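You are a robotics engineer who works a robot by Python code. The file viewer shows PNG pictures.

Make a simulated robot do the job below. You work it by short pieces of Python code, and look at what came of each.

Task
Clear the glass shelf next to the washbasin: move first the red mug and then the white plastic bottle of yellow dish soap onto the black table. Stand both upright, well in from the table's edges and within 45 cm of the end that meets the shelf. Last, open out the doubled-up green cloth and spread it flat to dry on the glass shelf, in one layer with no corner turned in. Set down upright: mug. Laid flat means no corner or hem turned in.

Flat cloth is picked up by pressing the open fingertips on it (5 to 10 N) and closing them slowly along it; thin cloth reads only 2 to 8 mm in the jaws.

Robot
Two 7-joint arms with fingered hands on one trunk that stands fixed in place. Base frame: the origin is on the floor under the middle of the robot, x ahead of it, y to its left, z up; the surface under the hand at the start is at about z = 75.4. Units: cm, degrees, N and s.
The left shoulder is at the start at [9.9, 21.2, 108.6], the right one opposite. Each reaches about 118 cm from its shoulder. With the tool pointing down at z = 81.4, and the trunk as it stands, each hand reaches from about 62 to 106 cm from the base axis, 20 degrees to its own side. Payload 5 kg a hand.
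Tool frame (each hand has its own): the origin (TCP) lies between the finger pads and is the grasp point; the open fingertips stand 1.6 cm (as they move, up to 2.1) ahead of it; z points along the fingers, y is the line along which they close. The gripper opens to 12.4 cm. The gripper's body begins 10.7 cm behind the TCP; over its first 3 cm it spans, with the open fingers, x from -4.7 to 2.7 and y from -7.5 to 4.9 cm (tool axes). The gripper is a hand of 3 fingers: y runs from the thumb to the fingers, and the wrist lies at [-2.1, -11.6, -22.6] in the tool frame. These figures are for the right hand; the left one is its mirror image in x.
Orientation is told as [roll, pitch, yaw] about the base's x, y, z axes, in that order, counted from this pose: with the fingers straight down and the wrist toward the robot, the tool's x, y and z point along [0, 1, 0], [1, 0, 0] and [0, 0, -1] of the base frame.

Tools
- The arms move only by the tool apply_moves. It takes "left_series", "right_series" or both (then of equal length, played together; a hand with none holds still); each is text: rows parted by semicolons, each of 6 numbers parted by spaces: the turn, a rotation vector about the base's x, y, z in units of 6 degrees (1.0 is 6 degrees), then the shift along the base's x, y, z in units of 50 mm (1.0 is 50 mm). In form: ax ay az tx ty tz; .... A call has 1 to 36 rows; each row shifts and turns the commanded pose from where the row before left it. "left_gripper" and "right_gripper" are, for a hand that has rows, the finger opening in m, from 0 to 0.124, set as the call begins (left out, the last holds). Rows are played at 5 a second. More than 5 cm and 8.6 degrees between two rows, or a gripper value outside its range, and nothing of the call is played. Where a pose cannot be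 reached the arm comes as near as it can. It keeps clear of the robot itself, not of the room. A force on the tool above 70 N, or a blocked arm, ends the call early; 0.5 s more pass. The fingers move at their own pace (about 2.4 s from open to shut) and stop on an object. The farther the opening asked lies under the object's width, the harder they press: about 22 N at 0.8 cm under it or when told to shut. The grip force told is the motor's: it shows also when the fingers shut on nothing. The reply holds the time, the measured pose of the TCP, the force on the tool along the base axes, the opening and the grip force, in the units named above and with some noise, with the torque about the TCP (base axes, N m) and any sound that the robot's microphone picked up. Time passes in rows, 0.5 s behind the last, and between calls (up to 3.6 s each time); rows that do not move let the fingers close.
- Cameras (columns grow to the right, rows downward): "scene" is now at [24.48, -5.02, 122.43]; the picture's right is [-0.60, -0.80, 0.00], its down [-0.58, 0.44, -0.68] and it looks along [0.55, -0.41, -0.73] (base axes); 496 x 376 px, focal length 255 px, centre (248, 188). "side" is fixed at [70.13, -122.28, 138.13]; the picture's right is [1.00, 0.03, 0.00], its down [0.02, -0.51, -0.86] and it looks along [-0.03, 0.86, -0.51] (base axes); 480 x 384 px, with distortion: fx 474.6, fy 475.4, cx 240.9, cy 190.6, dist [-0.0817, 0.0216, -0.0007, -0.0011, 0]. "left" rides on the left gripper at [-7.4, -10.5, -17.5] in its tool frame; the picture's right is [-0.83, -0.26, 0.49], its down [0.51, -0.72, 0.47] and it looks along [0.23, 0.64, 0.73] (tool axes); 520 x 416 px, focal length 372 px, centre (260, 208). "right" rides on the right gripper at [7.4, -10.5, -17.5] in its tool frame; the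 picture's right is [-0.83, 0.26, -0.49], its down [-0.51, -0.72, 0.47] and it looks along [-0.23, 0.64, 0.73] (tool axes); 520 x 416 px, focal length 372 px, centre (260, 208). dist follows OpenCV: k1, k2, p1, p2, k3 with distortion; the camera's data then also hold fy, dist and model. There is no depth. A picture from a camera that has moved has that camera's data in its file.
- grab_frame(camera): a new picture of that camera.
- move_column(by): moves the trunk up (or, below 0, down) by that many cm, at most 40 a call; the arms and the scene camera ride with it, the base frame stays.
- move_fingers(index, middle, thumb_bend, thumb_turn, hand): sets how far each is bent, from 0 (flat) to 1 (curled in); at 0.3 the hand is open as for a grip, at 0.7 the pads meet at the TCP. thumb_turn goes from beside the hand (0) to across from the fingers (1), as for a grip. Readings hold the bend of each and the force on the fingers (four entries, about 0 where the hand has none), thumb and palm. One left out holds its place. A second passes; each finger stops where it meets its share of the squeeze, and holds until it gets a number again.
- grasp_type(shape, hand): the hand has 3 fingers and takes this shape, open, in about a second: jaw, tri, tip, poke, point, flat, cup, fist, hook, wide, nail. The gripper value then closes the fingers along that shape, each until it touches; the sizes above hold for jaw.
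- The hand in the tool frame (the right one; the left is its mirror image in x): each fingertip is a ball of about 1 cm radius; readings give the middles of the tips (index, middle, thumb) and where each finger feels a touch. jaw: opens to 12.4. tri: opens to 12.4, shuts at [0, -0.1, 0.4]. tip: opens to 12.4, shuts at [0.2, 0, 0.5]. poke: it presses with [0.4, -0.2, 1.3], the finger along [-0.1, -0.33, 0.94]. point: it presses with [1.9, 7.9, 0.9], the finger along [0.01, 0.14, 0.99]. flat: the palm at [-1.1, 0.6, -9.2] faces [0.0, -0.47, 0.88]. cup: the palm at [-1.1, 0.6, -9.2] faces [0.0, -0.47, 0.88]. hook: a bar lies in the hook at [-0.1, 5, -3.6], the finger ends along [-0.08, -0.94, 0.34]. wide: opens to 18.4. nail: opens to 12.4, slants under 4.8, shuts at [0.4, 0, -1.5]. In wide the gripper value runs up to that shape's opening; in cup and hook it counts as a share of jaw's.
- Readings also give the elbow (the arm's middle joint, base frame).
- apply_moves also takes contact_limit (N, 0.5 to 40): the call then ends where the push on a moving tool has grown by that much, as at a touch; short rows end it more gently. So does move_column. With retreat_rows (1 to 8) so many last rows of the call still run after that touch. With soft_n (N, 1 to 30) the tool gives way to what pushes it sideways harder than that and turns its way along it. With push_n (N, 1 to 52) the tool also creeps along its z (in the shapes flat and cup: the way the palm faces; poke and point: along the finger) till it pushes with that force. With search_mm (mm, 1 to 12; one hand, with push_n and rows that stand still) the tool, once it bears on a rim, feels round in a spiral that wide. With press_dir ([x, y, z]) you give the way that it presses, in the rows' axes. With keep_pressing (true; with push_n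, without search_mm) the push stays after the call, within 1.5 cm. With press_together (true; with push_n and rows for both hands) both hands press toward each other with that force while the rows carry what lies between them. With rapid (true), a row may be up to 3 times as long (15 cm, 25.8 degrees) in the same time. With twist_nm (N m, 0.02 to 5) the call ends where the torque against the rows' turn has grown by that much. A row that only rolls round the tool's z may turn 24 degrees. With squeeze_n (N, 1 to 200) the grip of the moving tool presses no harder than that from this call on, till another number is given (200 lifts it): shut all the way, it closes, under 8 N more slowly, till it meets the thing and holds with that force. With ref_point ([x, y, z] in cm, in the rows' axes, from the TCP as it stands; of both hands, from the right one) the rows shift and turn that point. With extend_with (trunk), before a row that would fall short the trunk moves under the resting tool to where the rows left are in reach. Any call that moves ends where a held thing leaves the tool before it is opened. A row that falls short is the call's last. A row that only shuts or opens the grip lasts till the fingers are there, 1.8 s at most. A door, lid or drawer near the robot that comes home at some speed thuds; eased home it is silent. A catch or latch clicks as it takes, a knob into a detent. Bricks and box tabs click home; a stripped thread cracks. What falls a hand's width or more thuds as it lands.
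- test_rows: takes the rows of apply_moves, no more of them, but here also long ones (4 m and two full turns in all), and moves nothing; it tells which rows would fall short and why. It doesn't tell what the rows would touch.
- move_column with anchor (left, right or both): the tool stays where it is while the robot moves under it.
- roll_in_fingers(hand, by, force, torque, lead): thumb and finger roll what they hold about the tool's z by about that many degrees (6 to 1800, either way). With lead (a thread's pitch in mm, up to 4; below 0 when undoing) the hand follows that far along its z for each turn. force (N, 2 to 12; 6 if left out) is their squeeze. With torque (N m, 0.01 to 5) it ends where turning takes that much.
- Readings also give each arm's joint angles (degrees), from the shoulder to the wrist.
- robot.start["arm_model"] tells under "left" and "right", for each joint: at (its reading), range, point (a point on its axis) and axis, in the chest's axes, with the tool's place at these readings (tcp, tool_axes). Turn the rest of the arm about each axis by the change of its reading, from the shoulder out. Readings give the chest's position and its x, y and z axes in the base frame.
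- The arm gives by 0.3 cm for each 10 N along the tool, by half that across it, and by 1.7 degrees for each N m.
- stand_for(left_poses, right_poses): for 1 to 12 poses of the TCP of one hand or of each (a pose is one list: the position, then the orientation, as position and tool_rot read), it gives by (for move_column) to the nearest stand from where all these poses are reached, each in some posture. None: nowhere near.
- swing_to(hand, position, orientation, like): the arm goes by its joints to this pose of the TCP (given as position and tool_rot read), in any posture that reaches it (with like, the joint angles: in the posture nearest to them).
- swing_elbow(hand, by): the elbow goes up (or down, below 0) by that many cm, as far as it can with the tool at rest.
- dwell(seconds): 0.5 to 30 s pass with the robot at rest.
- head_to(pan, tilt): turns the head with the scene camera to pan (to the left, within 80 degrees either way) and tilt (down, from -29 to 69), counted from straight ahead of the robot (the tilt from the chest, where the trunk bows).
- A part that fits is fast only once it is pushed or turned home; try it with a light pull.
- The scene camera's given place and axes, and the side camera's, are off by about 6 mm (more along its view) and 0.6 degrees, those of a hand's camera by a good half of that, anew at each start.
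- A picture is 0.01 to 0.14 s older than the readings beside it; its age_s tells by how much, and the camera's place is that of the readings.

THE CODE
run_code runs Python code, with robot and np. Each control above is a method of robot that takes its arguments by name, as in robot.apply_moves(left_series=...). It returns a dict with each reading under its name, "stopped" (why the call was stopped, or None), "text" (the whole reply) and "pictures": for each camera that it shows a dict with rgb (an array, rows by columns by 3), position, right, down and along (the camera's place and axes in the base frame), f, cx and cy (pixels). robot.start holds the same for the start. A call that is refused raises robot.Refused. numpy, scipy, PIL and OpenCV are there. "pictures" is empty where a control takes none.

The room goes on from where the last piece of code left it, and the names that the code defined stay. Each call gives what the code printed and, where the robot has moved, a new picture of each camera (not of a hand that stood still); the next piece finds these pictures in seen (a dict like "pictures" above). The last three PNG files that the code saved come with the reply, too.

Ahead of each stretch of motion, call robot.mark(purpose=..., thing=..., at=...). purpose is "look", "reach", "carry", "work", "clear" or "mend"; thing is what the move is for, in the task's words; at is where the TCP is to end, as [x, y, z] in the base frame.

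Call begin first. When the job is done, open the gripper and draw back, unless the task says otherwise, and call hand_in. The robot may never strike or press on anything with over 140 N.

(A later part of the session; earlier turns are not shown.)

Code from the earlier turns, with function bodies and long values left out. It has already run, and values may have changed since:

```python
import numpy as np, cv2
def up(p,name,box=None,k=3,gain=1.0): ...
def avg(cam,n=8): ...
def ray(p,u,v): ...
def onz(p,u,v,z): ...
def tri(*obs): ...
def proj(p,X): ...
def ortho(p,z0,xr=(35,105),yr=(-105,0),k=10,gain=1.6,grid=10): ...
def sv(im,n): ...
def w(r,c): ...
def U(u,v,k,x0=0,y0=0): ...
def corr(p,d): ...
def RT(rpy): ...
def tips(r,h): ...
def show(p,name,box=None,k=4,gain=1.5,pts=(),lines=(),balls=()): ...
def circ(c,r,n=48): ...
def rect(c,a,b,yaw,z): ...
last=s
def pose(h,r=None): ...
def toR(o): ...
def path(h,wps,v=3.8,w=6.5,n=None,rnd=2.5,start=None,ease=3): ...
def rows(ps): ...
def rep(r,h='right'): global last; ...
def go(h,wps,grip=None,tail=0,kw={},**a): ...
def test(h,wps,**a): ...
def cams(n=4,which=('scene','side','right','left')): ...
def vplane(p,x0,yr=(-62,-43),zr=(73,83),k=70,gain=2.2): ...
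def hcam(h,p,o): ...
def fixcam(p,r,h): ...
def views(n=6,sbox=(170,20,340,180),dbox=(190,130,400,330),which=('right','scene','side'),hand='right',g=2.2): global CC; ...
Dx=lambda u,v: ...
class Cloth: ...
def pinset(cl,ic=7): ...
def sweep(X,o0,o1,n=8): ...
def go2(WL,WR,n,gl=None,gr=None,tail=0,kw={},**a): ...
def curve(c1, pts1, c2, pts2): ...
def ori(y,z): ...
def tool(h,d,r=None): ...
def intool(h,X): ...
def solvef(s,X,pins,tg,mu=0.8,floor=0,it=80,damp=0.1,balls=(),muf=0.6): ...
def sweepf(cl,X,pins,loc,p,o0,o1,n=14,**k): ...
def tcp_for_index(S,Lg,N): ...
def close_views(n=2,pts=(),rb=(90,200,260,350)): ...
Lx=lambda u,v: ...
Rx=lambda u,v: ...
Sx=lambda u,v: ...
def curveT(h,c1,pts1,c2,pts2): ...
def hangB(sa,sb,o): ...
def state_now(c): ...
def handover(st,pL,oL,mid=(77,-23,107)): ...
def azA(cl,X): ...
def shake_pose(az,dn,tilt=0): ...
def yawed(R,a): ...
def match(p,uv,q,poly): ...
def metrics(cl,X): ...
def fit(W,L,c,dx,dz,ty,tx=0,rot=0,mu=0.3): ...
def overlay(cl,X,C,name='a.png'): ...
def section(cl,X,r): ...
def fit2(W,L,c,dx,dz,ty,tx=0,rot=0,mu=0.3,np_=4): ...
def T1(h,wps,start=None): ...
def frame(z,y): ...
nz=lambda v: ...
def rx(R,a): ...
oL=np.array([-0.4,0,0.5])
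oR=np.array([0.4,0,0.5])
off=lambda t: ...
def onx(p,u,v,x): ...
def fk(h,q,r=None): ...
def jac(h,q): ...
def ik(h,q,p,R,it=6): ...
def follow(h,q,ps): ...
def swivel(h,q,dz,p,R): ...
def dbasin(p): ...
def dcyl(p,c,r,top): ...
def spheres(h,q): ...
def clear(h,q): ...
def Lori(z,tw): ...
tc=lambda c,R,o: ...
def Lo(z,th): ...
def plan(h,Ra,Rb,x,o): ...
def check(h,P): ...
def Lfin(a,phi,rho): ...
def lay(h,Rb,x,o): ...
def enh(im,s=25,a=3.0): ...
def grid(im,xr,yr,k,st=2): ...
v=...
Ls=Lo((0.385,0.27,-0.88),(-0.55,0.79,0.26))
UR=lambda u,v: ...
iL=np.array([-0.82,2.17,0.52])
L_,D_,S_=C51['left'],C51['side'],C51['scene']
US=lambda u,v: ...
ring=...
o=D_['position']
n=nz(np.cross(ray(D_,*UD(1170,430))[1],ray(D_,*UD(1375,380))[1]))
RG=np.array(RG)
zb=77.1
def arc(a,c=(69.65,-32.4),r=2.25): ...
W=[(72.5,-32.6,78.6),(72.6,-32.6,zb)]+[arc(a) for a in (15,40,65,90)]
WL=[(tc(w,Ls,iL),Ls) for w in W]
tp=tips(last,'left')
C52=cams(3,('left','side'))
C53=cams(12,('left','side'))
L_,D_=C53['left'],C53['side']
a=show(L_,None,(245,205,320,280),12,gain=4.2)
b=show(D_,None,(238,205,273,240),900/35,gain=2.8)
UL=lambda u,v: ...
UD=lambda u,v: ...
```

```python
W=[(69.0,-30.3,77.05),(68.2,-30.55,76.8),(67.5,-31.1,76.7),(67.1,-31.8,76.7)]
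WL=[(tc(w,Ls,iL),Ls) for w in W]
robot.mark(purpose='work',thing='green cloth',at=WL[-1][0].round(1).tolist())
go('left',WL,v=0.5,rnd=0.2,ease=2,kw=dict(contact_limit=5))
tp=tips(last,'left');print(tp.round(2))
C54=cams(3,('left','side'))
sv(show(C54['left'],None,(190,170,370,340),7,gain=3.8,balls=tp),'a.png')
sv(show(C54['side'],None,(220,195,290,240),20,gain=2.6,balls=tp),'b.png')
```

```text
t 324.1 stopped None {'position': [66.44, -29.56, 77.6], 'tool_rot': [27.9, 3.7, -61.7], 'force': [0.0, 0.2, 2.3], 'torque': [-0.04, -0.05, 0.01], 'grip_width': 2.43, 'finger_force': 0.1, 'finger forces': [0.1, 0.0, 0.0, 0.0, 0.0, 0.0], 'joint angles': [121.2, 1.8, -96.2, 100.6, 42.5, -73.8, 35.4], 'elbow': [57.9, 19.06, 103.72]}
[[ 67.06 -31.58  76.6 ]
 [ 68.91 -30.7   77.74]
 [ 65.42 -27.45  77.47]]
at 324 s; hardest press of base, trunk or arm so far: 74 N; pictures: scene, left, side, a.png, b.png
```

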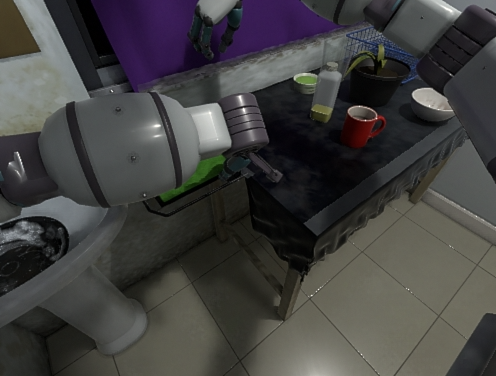

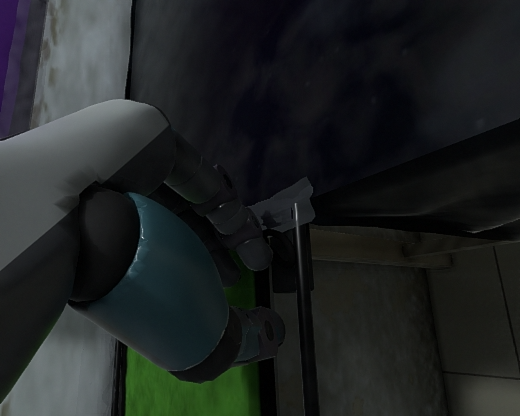

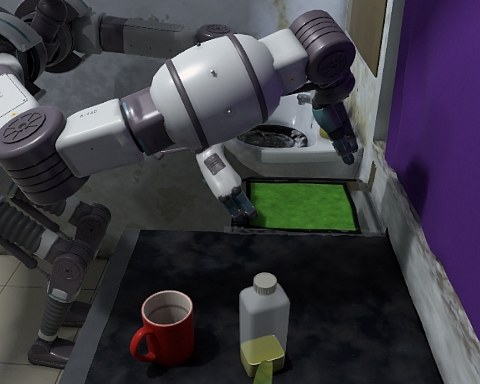

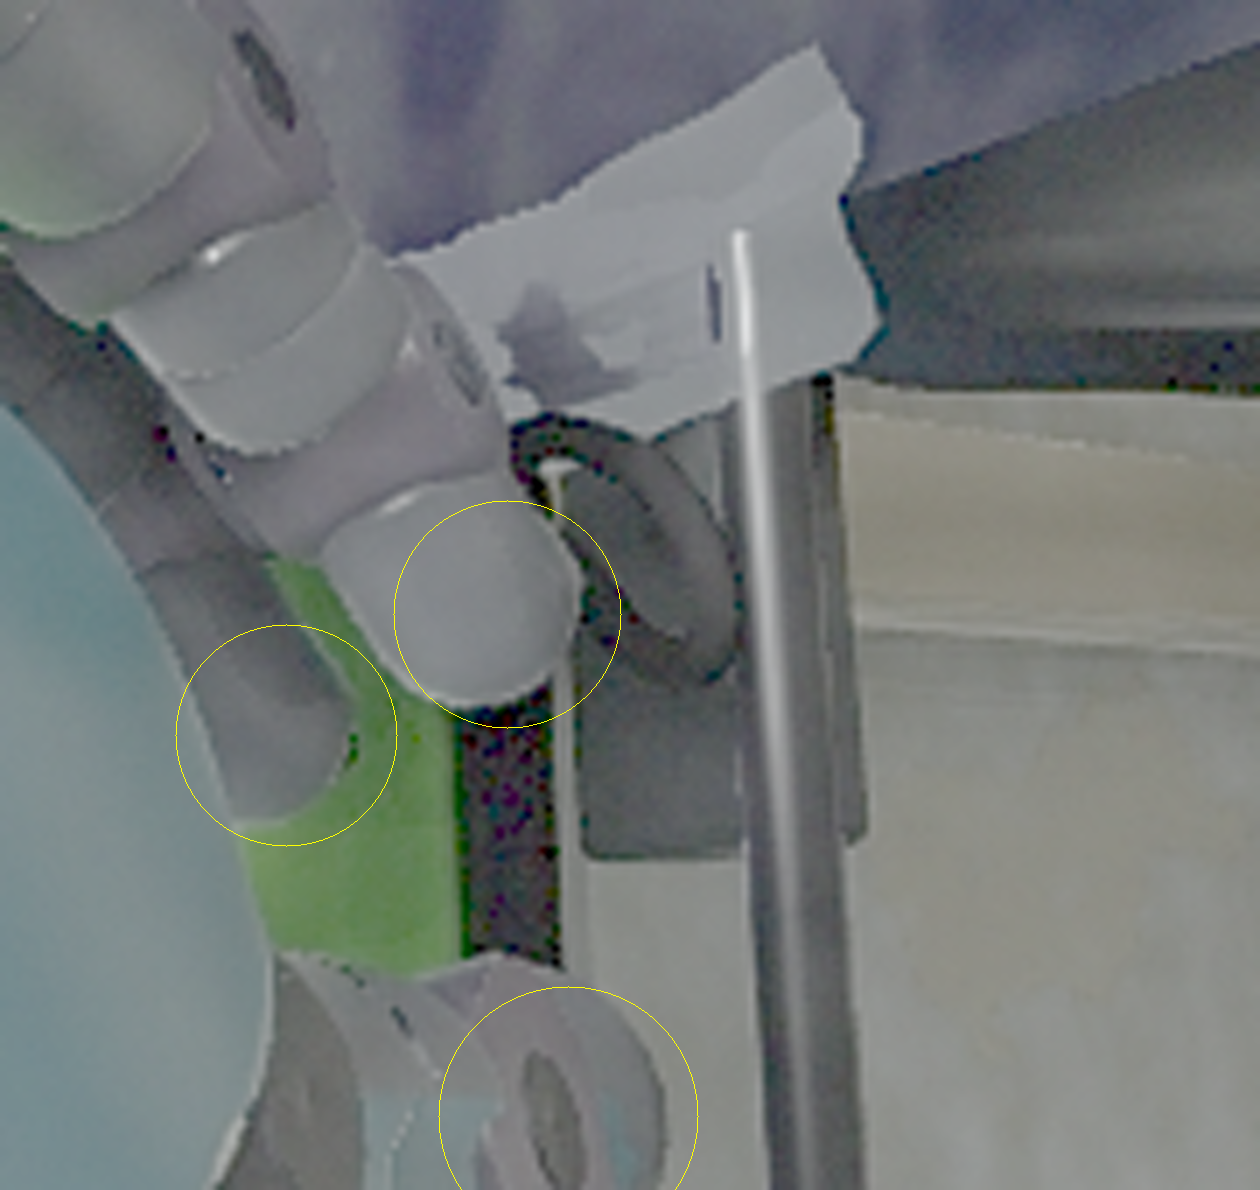

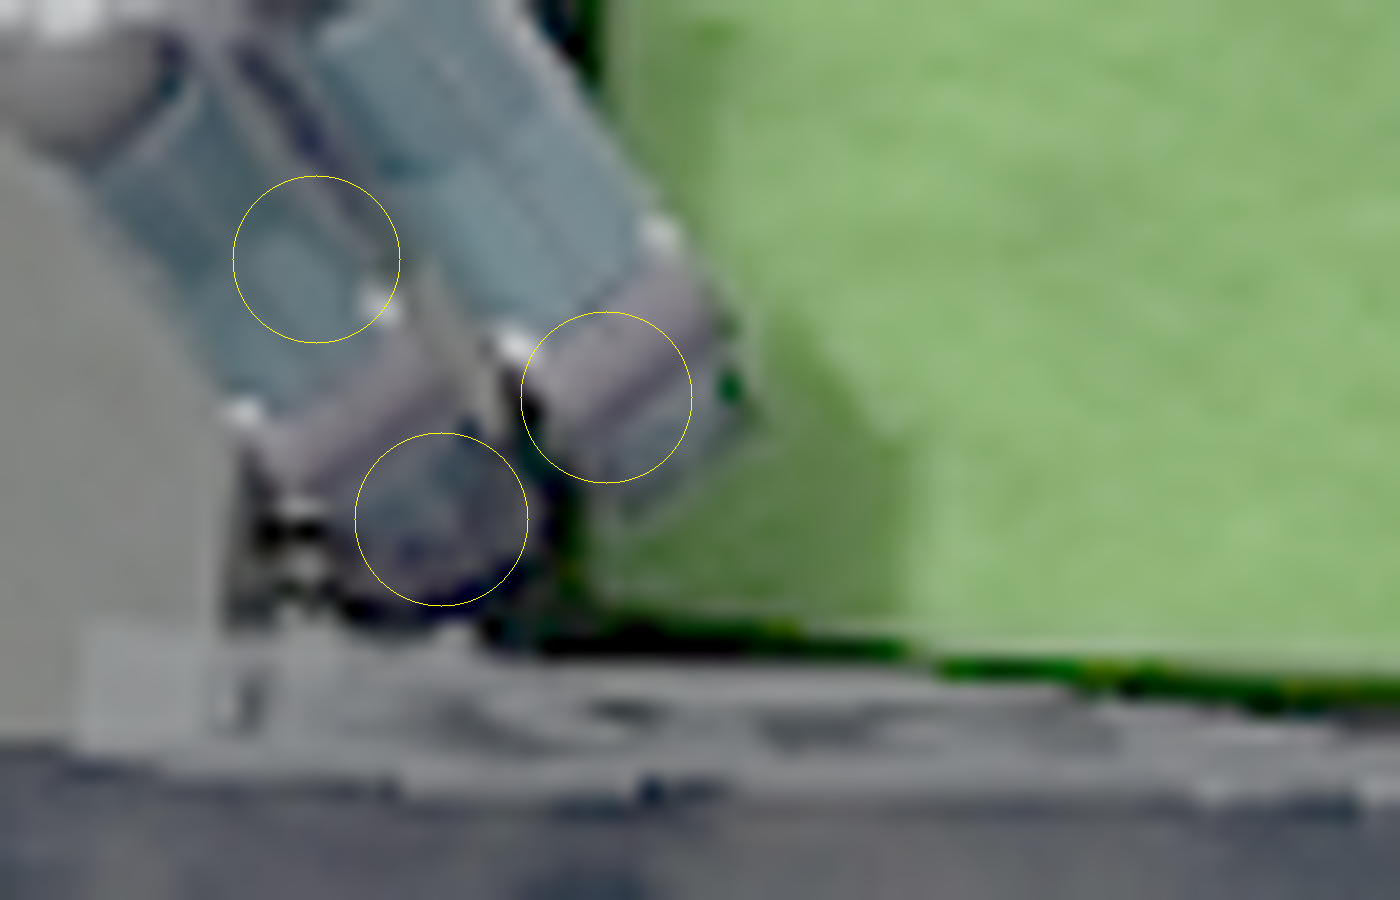

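```python
pL,RL=pose('left')
robot.mark(purpose='mend',thing='green cloth',at=(pL+[2,0.5,3.5]).round(1).tolist())
go('left',[(pL+[0,0,1.8],None),(pL+[2,0.5,3.5],None)],v=0.9,rnd=0.3,ease=1,tail=1)
tp=tips(last,'left');print(tp.round(2))
C55=cams(8)
sv(show(C55['left'],None,(230,200,390,340),8,gain=3.8),'a.png')
sv(np.hstack([grid(ortho(C55[k],75.8,(60,102),(-40,-2),22,2.3,grid=0),(60,102),(-40,-2),22) for k in('side','right')]),'b.png')
sv(show(C55['side'],None,(220,195,290,240),20,gain=2.6),'c.png')
```

```text
t 325.6 stopped None {'position': [68.61, -29.22, 81.1], 'tool_rot': [27.9, 3.7, -61.8], 'force': [0.4, -0.2, 0.2], 'torque': [0.04, -0.04, 0.01], 'grip_width': 2.43, 'finger_force': 0.0, 'finger forces': [0.0, 0.0, 0.1, 0.1, 0.0, 0.0], 'joint angles': [123.5, 2.7, -94.1, 99.3, 46.0, -73.4, 32.3], 'elbow': [57.82, 19.65, 105.91]}
[[ 69.22 -31.24  80.1 ]
 [ 71.08 -30.36  81.24]
 [ 67.6  -27.11  80.97]]
at 326 s; hardest press of base, trunk or arm so far: 74 N; pictures: scene, left, side, a.png, b.png, c.png
```

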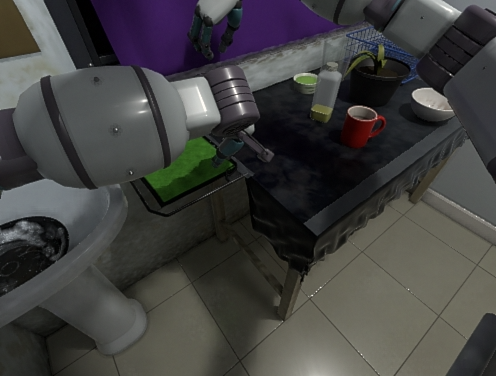

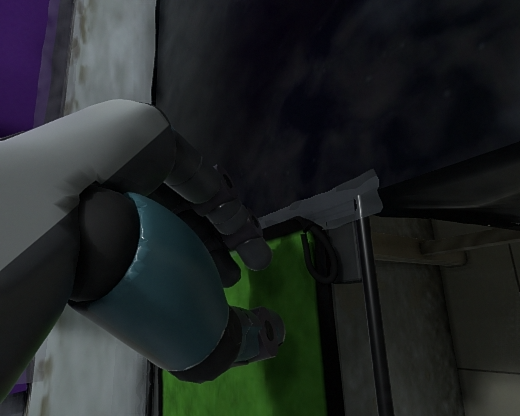

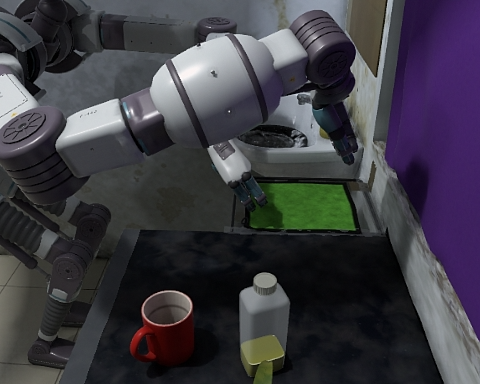

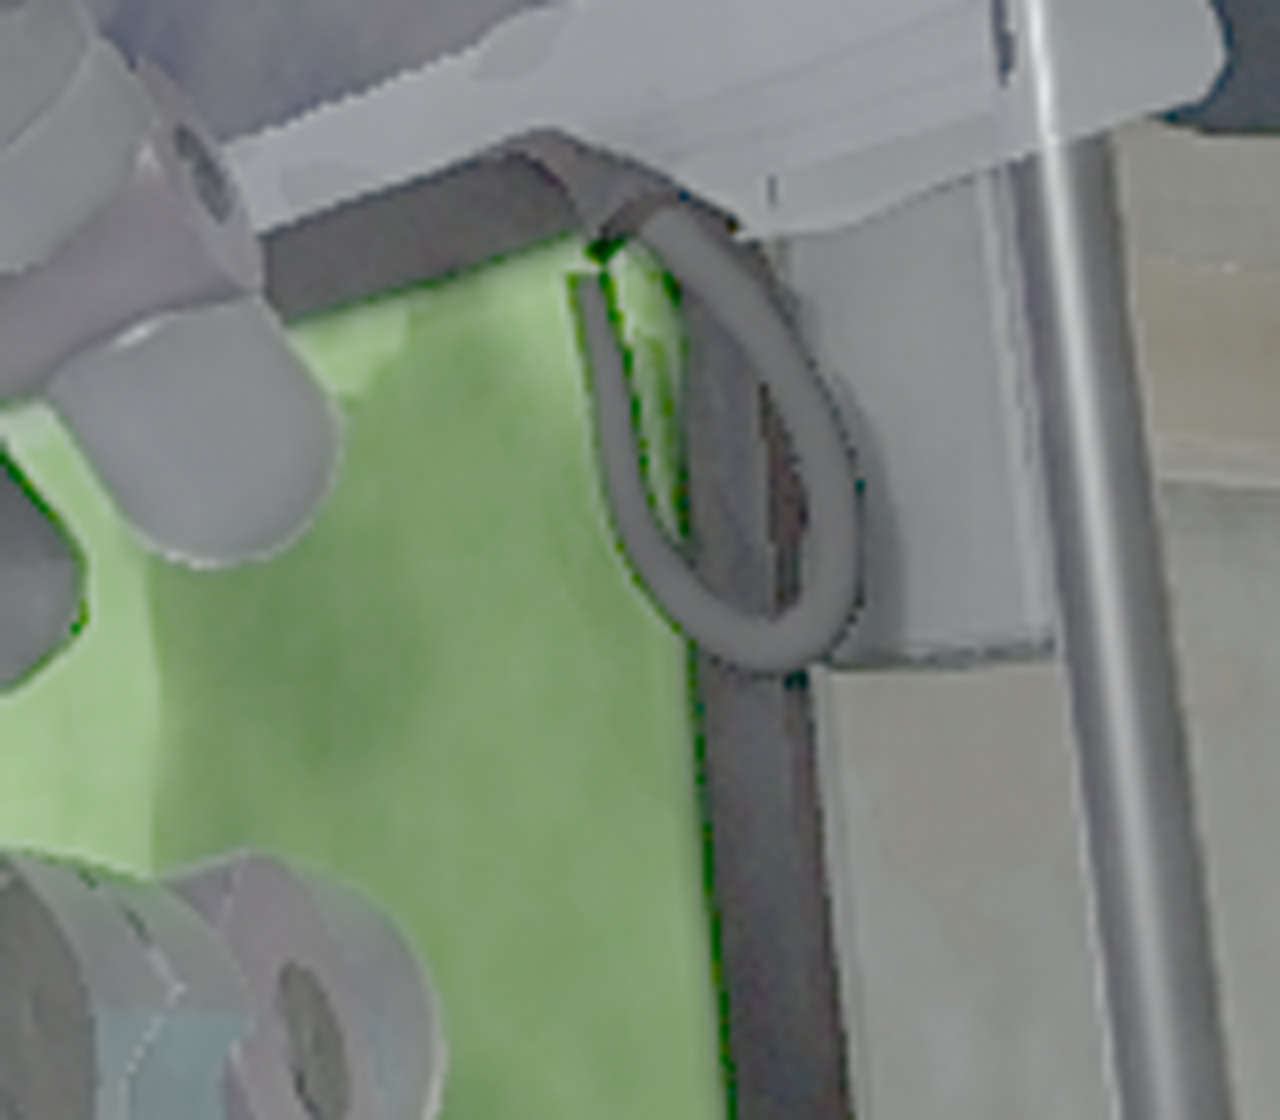

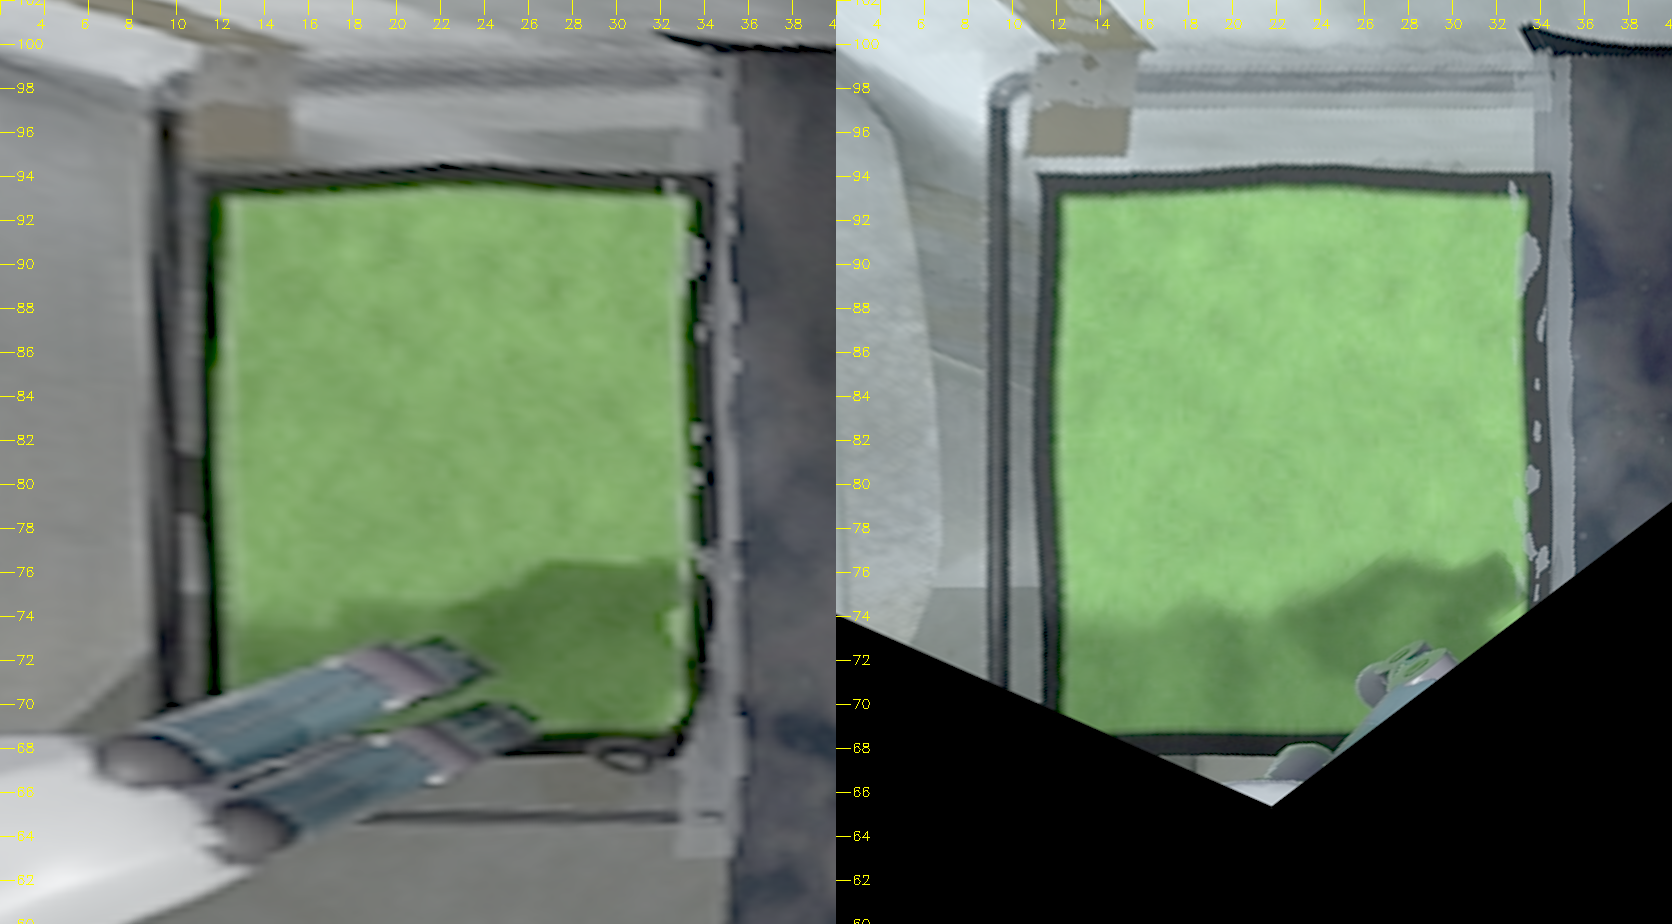

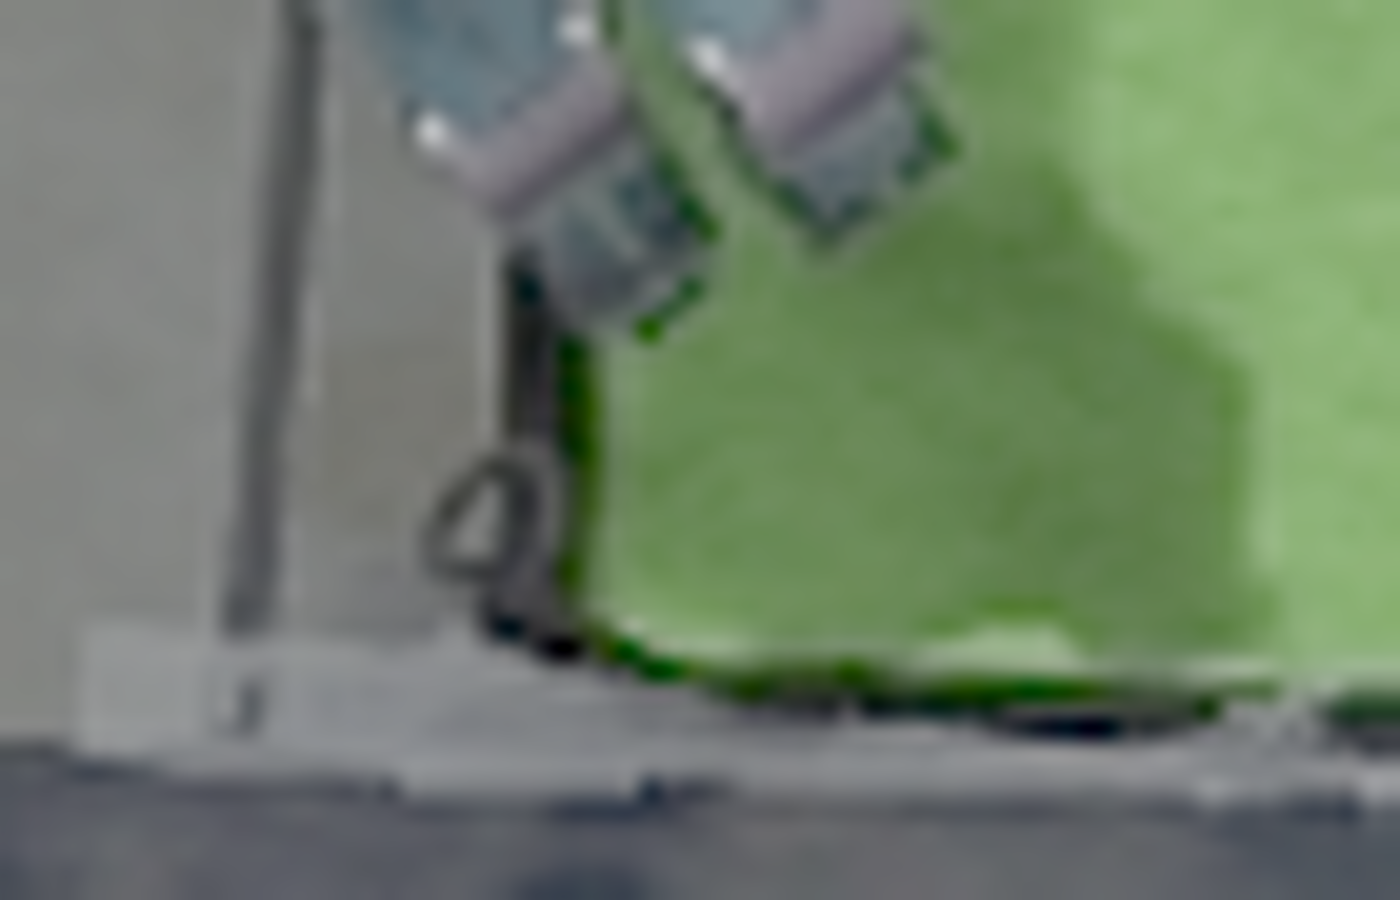

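```python
C56=cams(14,('left','side','scene'));L_,D_,S_=C56['left'],C56['side'],C56['scene']
a=show(L_,None,(280,208,360,288),11.25,gain=4.0);b=show(D_,None,(232,208,262,238),30,gain=2.8)
sv(np.hstack([a[:898],b[:898]]),'a.png');sv(show(S_,None,(215,150,245,180),30,gain=3),'b.png')
```

```text
at 326 s; hardest press of base, trunk or arm so far: 74 N; pictures: a.png, b.png
```

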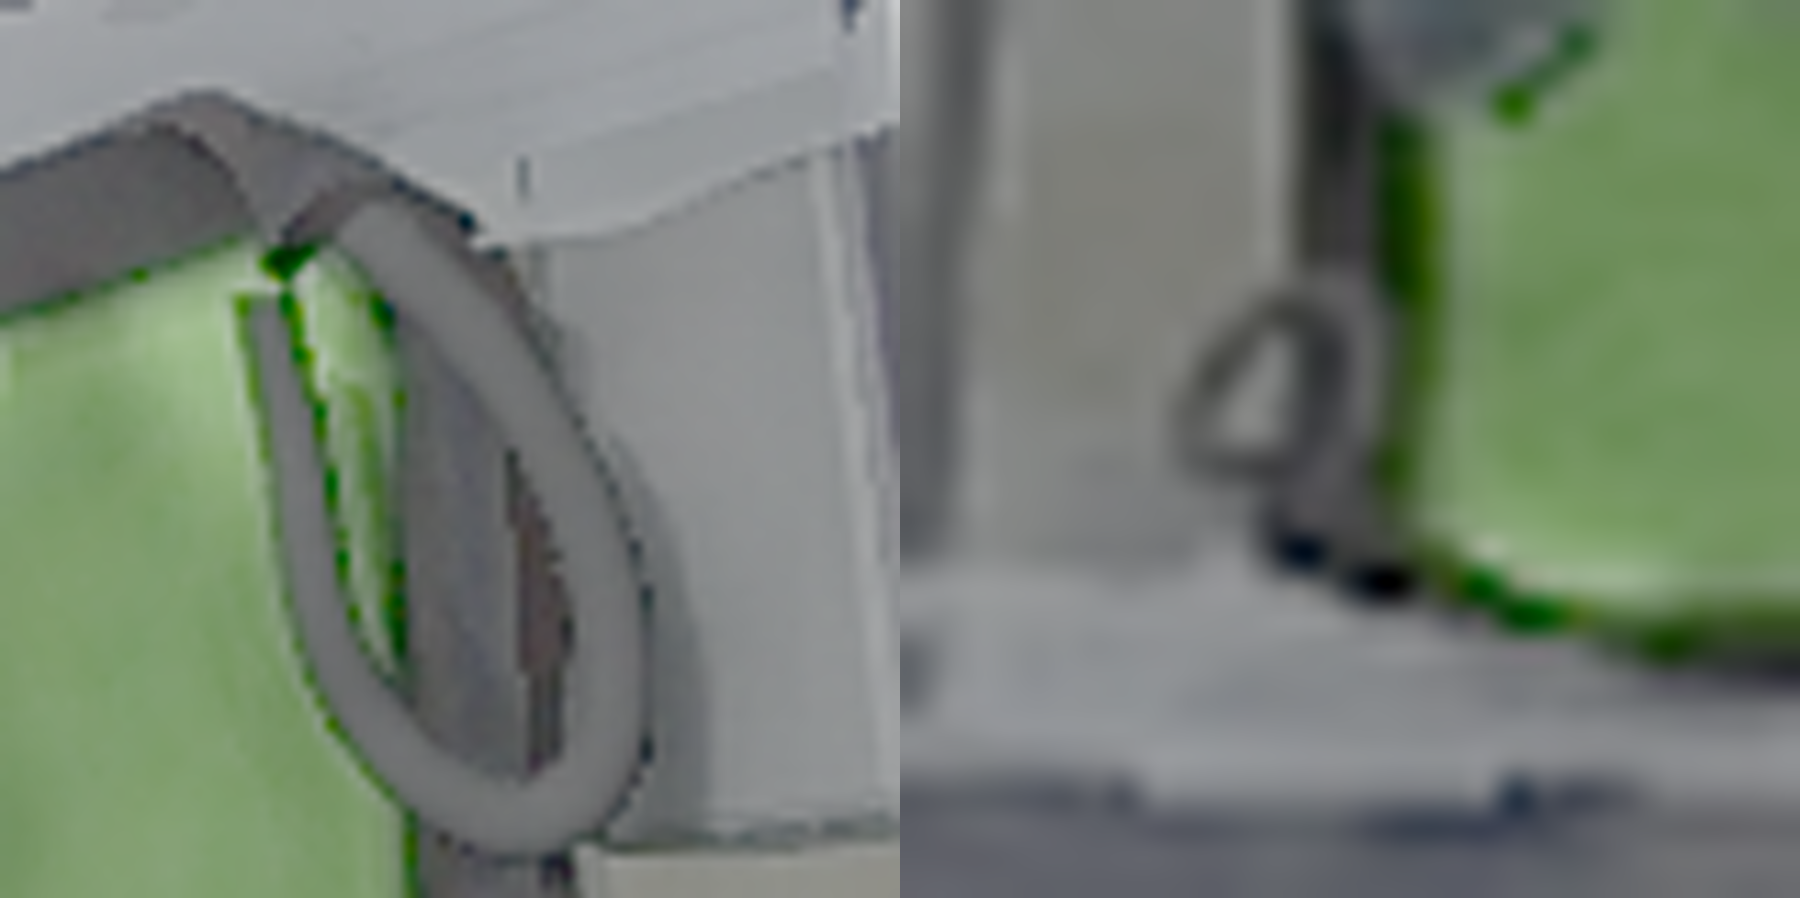

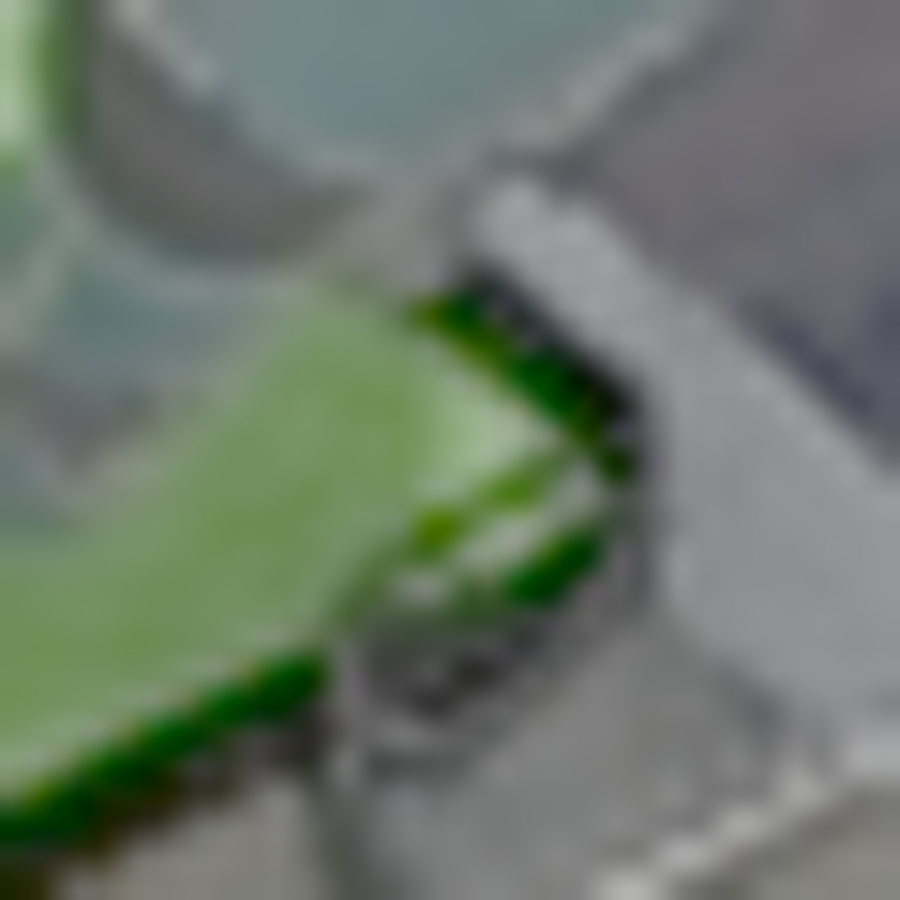

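```python
import inspect
print(iL,oL,oR)
C57=cams(3,['scene','side','left','right'])
print(C57.keys())
from PIL import Image
for k in ('left','right','scene'):
    Image.fromarray(np.asarray(C57[k]['rgb']).astype(np.uint8)).resize((1040,832) if k!='scene' else (992,752),Image.LANCZOS).save(f'c57_{k}.png')
```

```text
<lambda> (c, R, o)
[-0.82  2.17  0.52] [-0.4  0.   0.5] [0.4 0.  0.5]
dict_keys(['scene', 'side', 'left', 'right'])
at 326 s; hardest press of base, trunk or arm so far: 74 N; pictures: c57_left.png, c57_right.png, c57_scene.png
```

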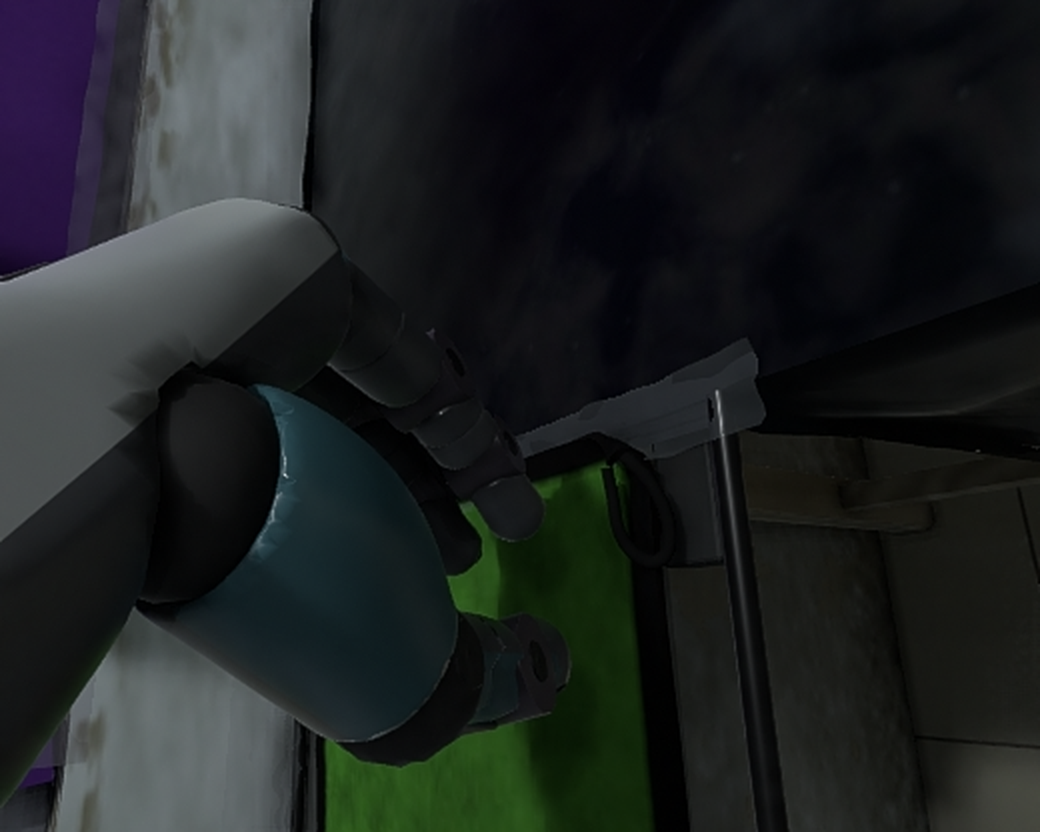

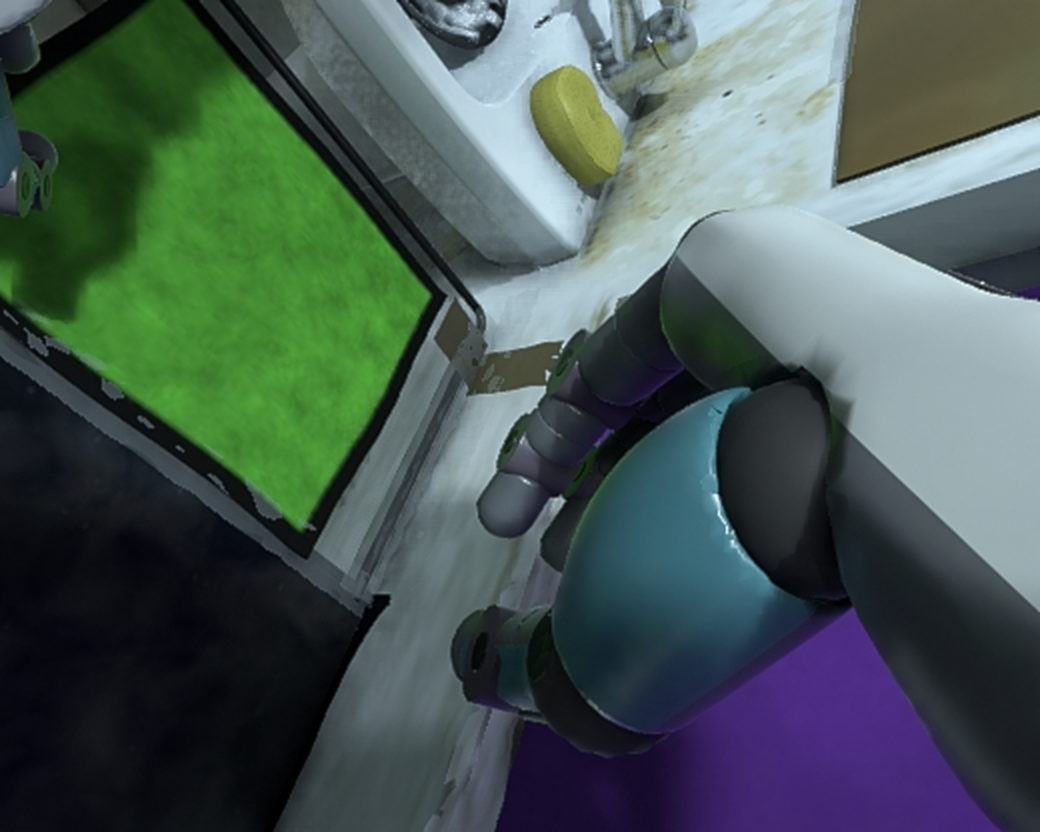

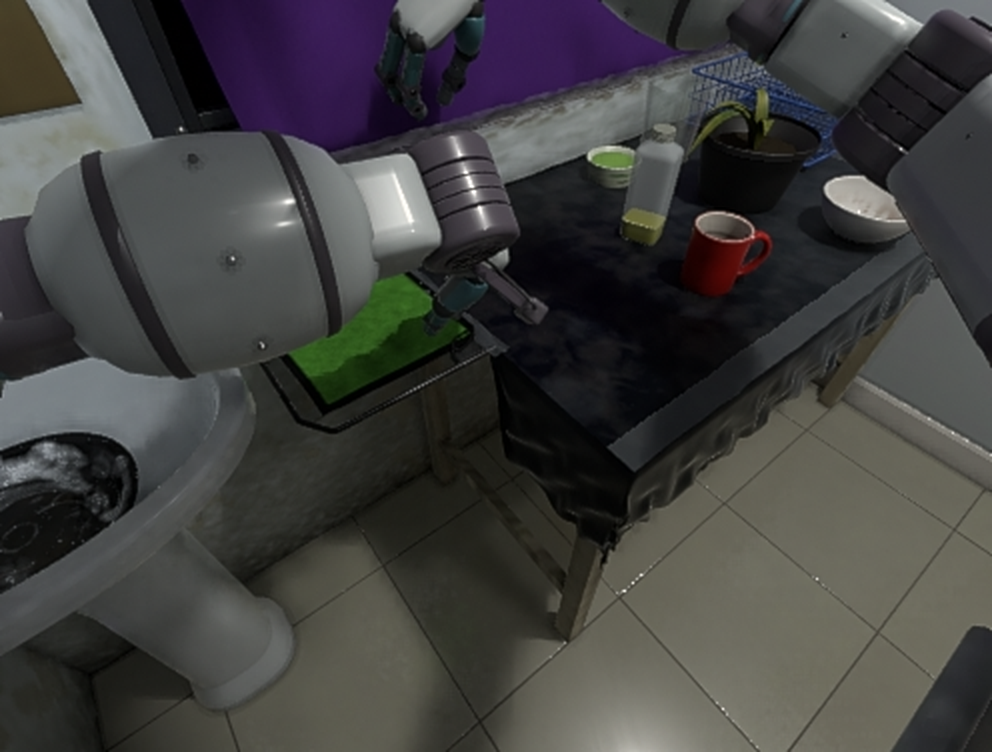

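```python
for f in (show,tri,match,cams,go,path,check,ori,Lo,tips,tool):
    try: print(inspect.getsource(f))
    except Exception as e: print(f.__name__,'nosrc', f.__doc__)
C57=cams(8,['scene','side','left','right'])
show(C57['left'],'a.png',box=(280,200,360,300),k=10,gain=3.5)
show(C57['scene'],'b.png',box=(210,145,260,190),k=18,gain=3.0)
print(proj(C57['side'],np.array([68,-32,76.])))
u,v=proj(C57['side'],np.array([68,-32,76.]))[:2]
show(C57['side'],'c.png',box=(int(u)-30,int(v)-25,int(u)+30,int(v)+20),k=16,gain=2.5)
```

```text
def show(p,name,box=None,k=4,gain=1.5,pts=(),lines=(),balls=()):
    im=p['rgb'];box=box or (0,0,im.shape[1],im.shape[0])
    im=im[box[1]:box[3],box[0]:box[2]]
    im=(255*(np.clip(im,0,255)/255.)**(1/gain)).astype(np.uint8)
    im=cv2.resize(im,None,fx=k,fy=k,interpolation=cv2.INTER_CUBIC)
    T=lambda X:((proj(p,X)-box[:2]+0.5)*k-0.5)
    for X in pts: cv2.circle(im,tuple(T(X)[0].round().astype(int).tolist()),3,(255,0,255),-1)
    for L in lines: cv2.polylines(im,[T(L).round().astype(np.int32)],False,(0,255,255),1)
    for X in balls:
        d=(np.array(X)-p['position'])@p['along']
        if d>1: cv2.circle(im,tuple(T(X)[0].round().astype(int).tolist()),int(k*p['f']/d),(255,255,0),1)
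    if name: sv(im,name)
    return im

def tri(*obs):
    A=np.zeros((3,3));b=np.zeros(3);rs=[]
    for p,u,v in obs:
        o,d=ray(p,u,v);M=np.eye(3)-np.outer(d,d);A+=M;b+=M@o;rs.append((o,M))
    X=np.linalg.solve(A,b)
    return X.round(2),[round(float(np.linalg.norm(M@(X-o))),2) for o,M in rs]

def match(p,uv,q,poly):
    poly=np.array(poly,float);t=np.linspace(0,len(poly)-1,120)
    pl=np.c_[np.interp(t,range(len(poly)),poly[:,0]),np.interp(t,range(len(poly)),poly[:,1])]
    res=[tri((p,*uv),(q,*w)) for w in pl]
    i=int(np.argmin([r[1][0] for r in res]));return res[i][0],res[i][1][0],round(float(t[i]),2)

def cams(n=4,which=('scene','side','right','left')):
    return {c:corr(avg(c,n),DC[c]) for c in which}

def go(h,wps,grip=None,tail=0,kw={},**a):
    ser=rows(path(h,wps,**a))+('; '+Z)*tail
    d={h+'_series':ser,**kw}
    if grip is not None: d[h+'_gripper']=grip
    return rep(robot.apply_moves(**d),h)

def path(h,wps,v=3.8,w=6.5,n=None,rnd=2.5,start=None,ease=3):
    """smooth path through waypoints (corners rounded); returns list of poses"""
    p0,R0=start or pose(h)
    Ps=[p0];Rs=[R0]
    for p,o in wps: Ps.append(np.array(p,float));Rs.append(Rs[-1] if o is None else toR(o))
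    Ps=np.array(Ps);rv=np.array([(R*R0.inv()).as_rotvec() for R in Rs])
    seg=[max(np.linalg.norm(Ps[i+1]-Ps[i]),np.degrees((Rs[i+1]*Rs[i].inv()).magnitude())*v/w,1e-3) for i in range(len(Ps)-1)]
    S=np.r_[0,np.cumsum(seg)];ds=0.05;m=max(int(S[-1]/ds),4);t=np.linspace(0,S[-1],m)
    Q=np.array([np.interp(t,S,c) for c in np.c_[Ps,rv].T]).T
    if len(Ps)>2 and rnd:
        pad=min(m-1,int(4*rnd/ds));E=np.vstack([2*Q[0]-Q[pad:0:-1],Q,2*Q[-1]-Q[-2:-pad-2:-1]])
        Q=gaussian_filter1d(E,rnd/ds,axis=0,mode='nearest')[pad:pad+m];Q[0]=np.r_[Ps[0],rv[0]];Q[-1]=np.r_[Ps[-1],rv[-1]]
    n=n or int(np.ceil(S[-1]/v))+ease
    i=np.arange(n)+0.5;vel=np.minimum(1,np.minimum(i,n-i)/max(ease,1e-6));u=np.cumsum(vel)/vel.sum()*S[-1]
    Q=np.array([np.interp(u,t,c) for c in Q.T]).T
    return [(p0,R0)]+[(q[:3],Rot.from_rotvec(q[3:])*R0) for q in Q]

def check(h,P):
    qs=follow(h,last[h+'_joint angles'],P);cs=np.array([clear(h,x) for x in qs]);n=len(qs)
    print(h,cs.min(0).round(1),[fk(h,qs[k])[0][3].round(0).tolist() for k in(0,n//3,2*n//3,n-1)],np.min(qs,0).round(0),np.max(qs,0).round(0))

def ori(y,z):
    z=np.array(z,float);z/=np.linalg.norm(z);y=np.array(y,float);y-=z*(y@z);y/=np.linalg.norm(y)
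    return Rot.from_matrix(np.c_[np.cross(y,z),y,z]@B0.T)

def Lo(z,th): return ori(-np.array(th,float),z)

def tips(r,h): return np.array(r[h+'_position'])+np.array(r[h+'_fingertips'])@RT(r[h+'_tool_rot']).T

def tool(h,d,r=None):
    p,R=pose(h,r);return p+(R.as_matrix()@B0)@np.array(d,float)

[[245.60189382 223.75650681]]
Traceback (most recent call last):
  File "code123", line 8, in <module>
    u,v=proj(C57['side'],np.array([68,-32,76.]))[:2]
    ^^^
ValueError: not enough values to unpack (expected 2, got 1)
at 326 s; hardest press of base, trunk or arm so far: 74 N; pictures: a.png, b.png
```

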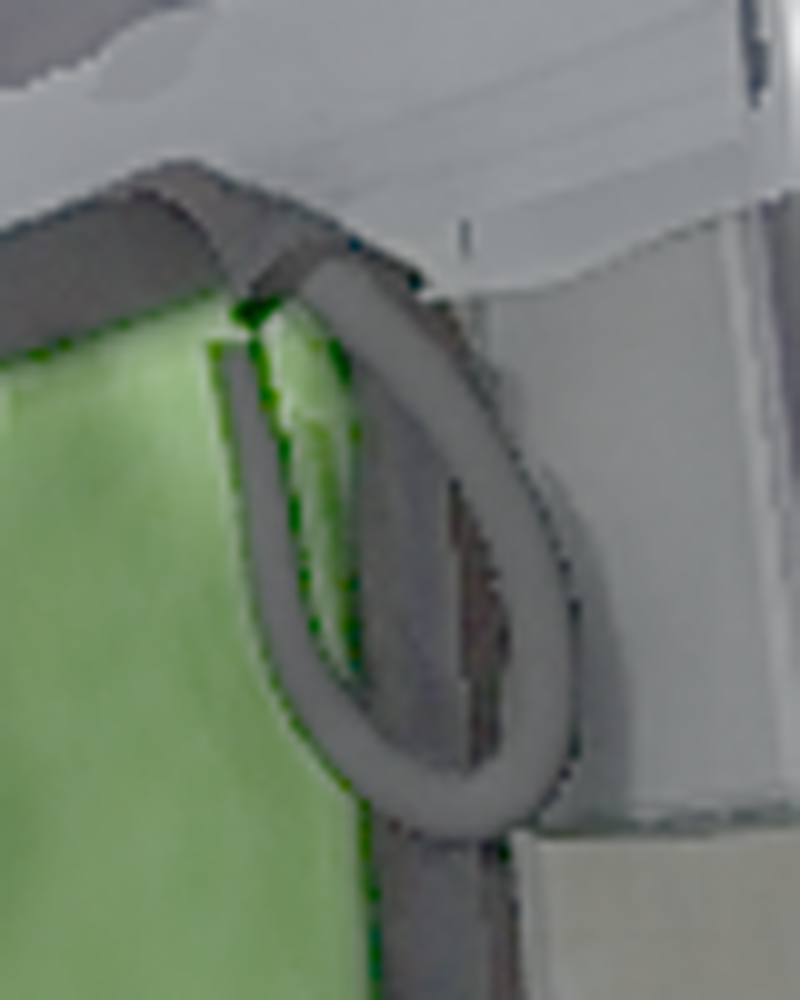

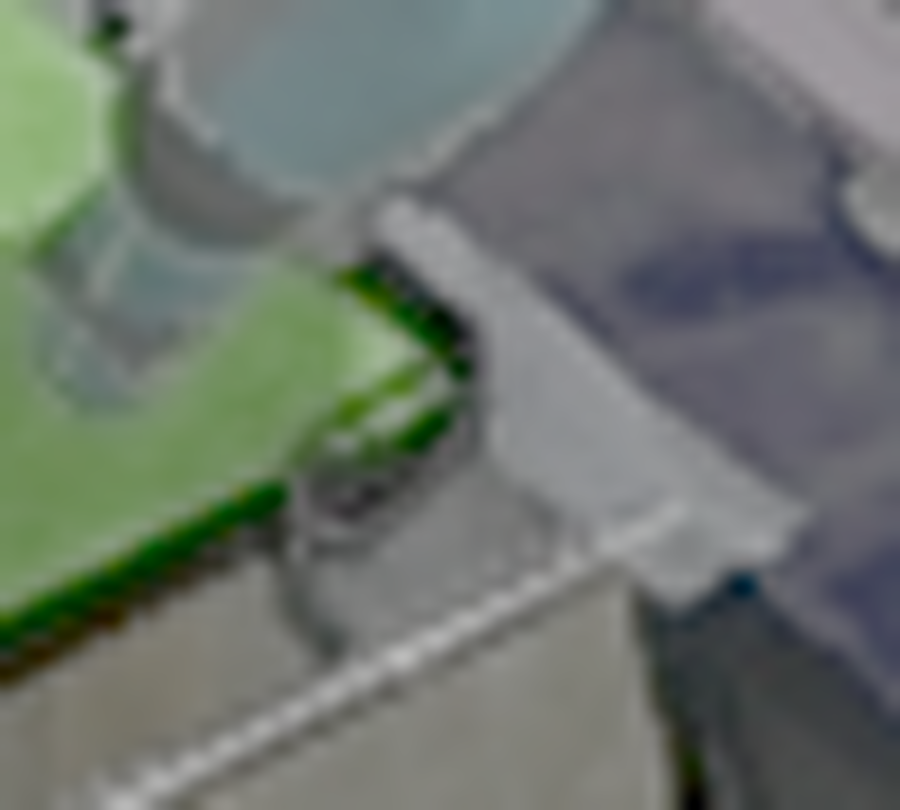

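```python
u,v=proj(C57['side'],np.array([68,-32,76.]))[0]
show(C57['side'],'c.png',box=(int(u)-30,int(v)-25,int(u)+30,int(v)+20),k=16,gain=2.5)
pl=C57['left']
def UL(u,v): return U(u,v,10,280,200)
pts={'root_o':(330,275),'root_i':(232,350),'o1':(450,400),'o2':(540,600),'o3':(530,750),'end':(450,805),'i3':(350,750),'i2':(280,600),'i1':(250,460),'foldtop':(180,165),'fold2':(420,290),'tip':(245,295)}
for k,p in pts.items():
    print(k,[onz(pl,*UL(*p),z).round(2).tolist() for z in (76,76.5,77)])
print(pl['position'],pl['along'])
im=ortho(pl,76.0,xr=(62,76),yr=(-39,-24),k=60,gain=3.0,grid=2)
sv(im,'d.png')
```

```text
root_o [[68.38, -33.16, 76.0], [67.89, -33.0, 76.5], [67.39, -32.85, 77.0]]
root_i [[69.39, -32.84, 76.0], [68.87, -32.69, 76.5], [68.34, -32.54, 77.0]]
o1 [[67.39, -32.12, 76.0], [66.93, -31.99, 76.5], [66.46, -31.87, 77.0]]
o2 [[66.79, -30.73, 76.0], [66.34, -30.64, 76.5], [65.9, -30.56, 77.0]]
o3 [[67.0, -29.82, 76.0], [66.54, -29.76, 76.5], [66.09, -29.7, 77.0]]
end [[67.72, -29.55, 76.0], [67.24, -29.5, 76.5], [66.77, -29.44, 77.0]]
i3 [[68.57, -29.99, 76.0], [68.07, -29.92, 76.5], [67.57, -29.86, 77.0]]
i2 [[69.11, -31.05, 76.0], [68.6, -30.96, 76.5], [68.08, -30.86, 77.0]]
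i1 [[69.29, -32.04, 76.0], [68.78, -31.92, 76.5], [68.26, -31.8, 77.0]]
foldtop [[69.77, -34.26, 76.0], [69.24, -34.07, 76.5], [68.71, -33.89, 77.0]]
fold2 [[67.57, -32.89, 76.0], [67.1, -32.74, 76.5], [66.63, -32.59, 77.0]]
tip [[69.22, -33.19, 76.0], [68.7, -33.04, 76.5], [68.18, -32.88, 77.0]]
[ 50.88031448 -27.67261626  93.74853551] [ 0.76492123 -0.27285681 -0.58337715]
at 326 s; hardest press of base, trunk or arm so far: 74 N; pictures: c.png, d.png
```

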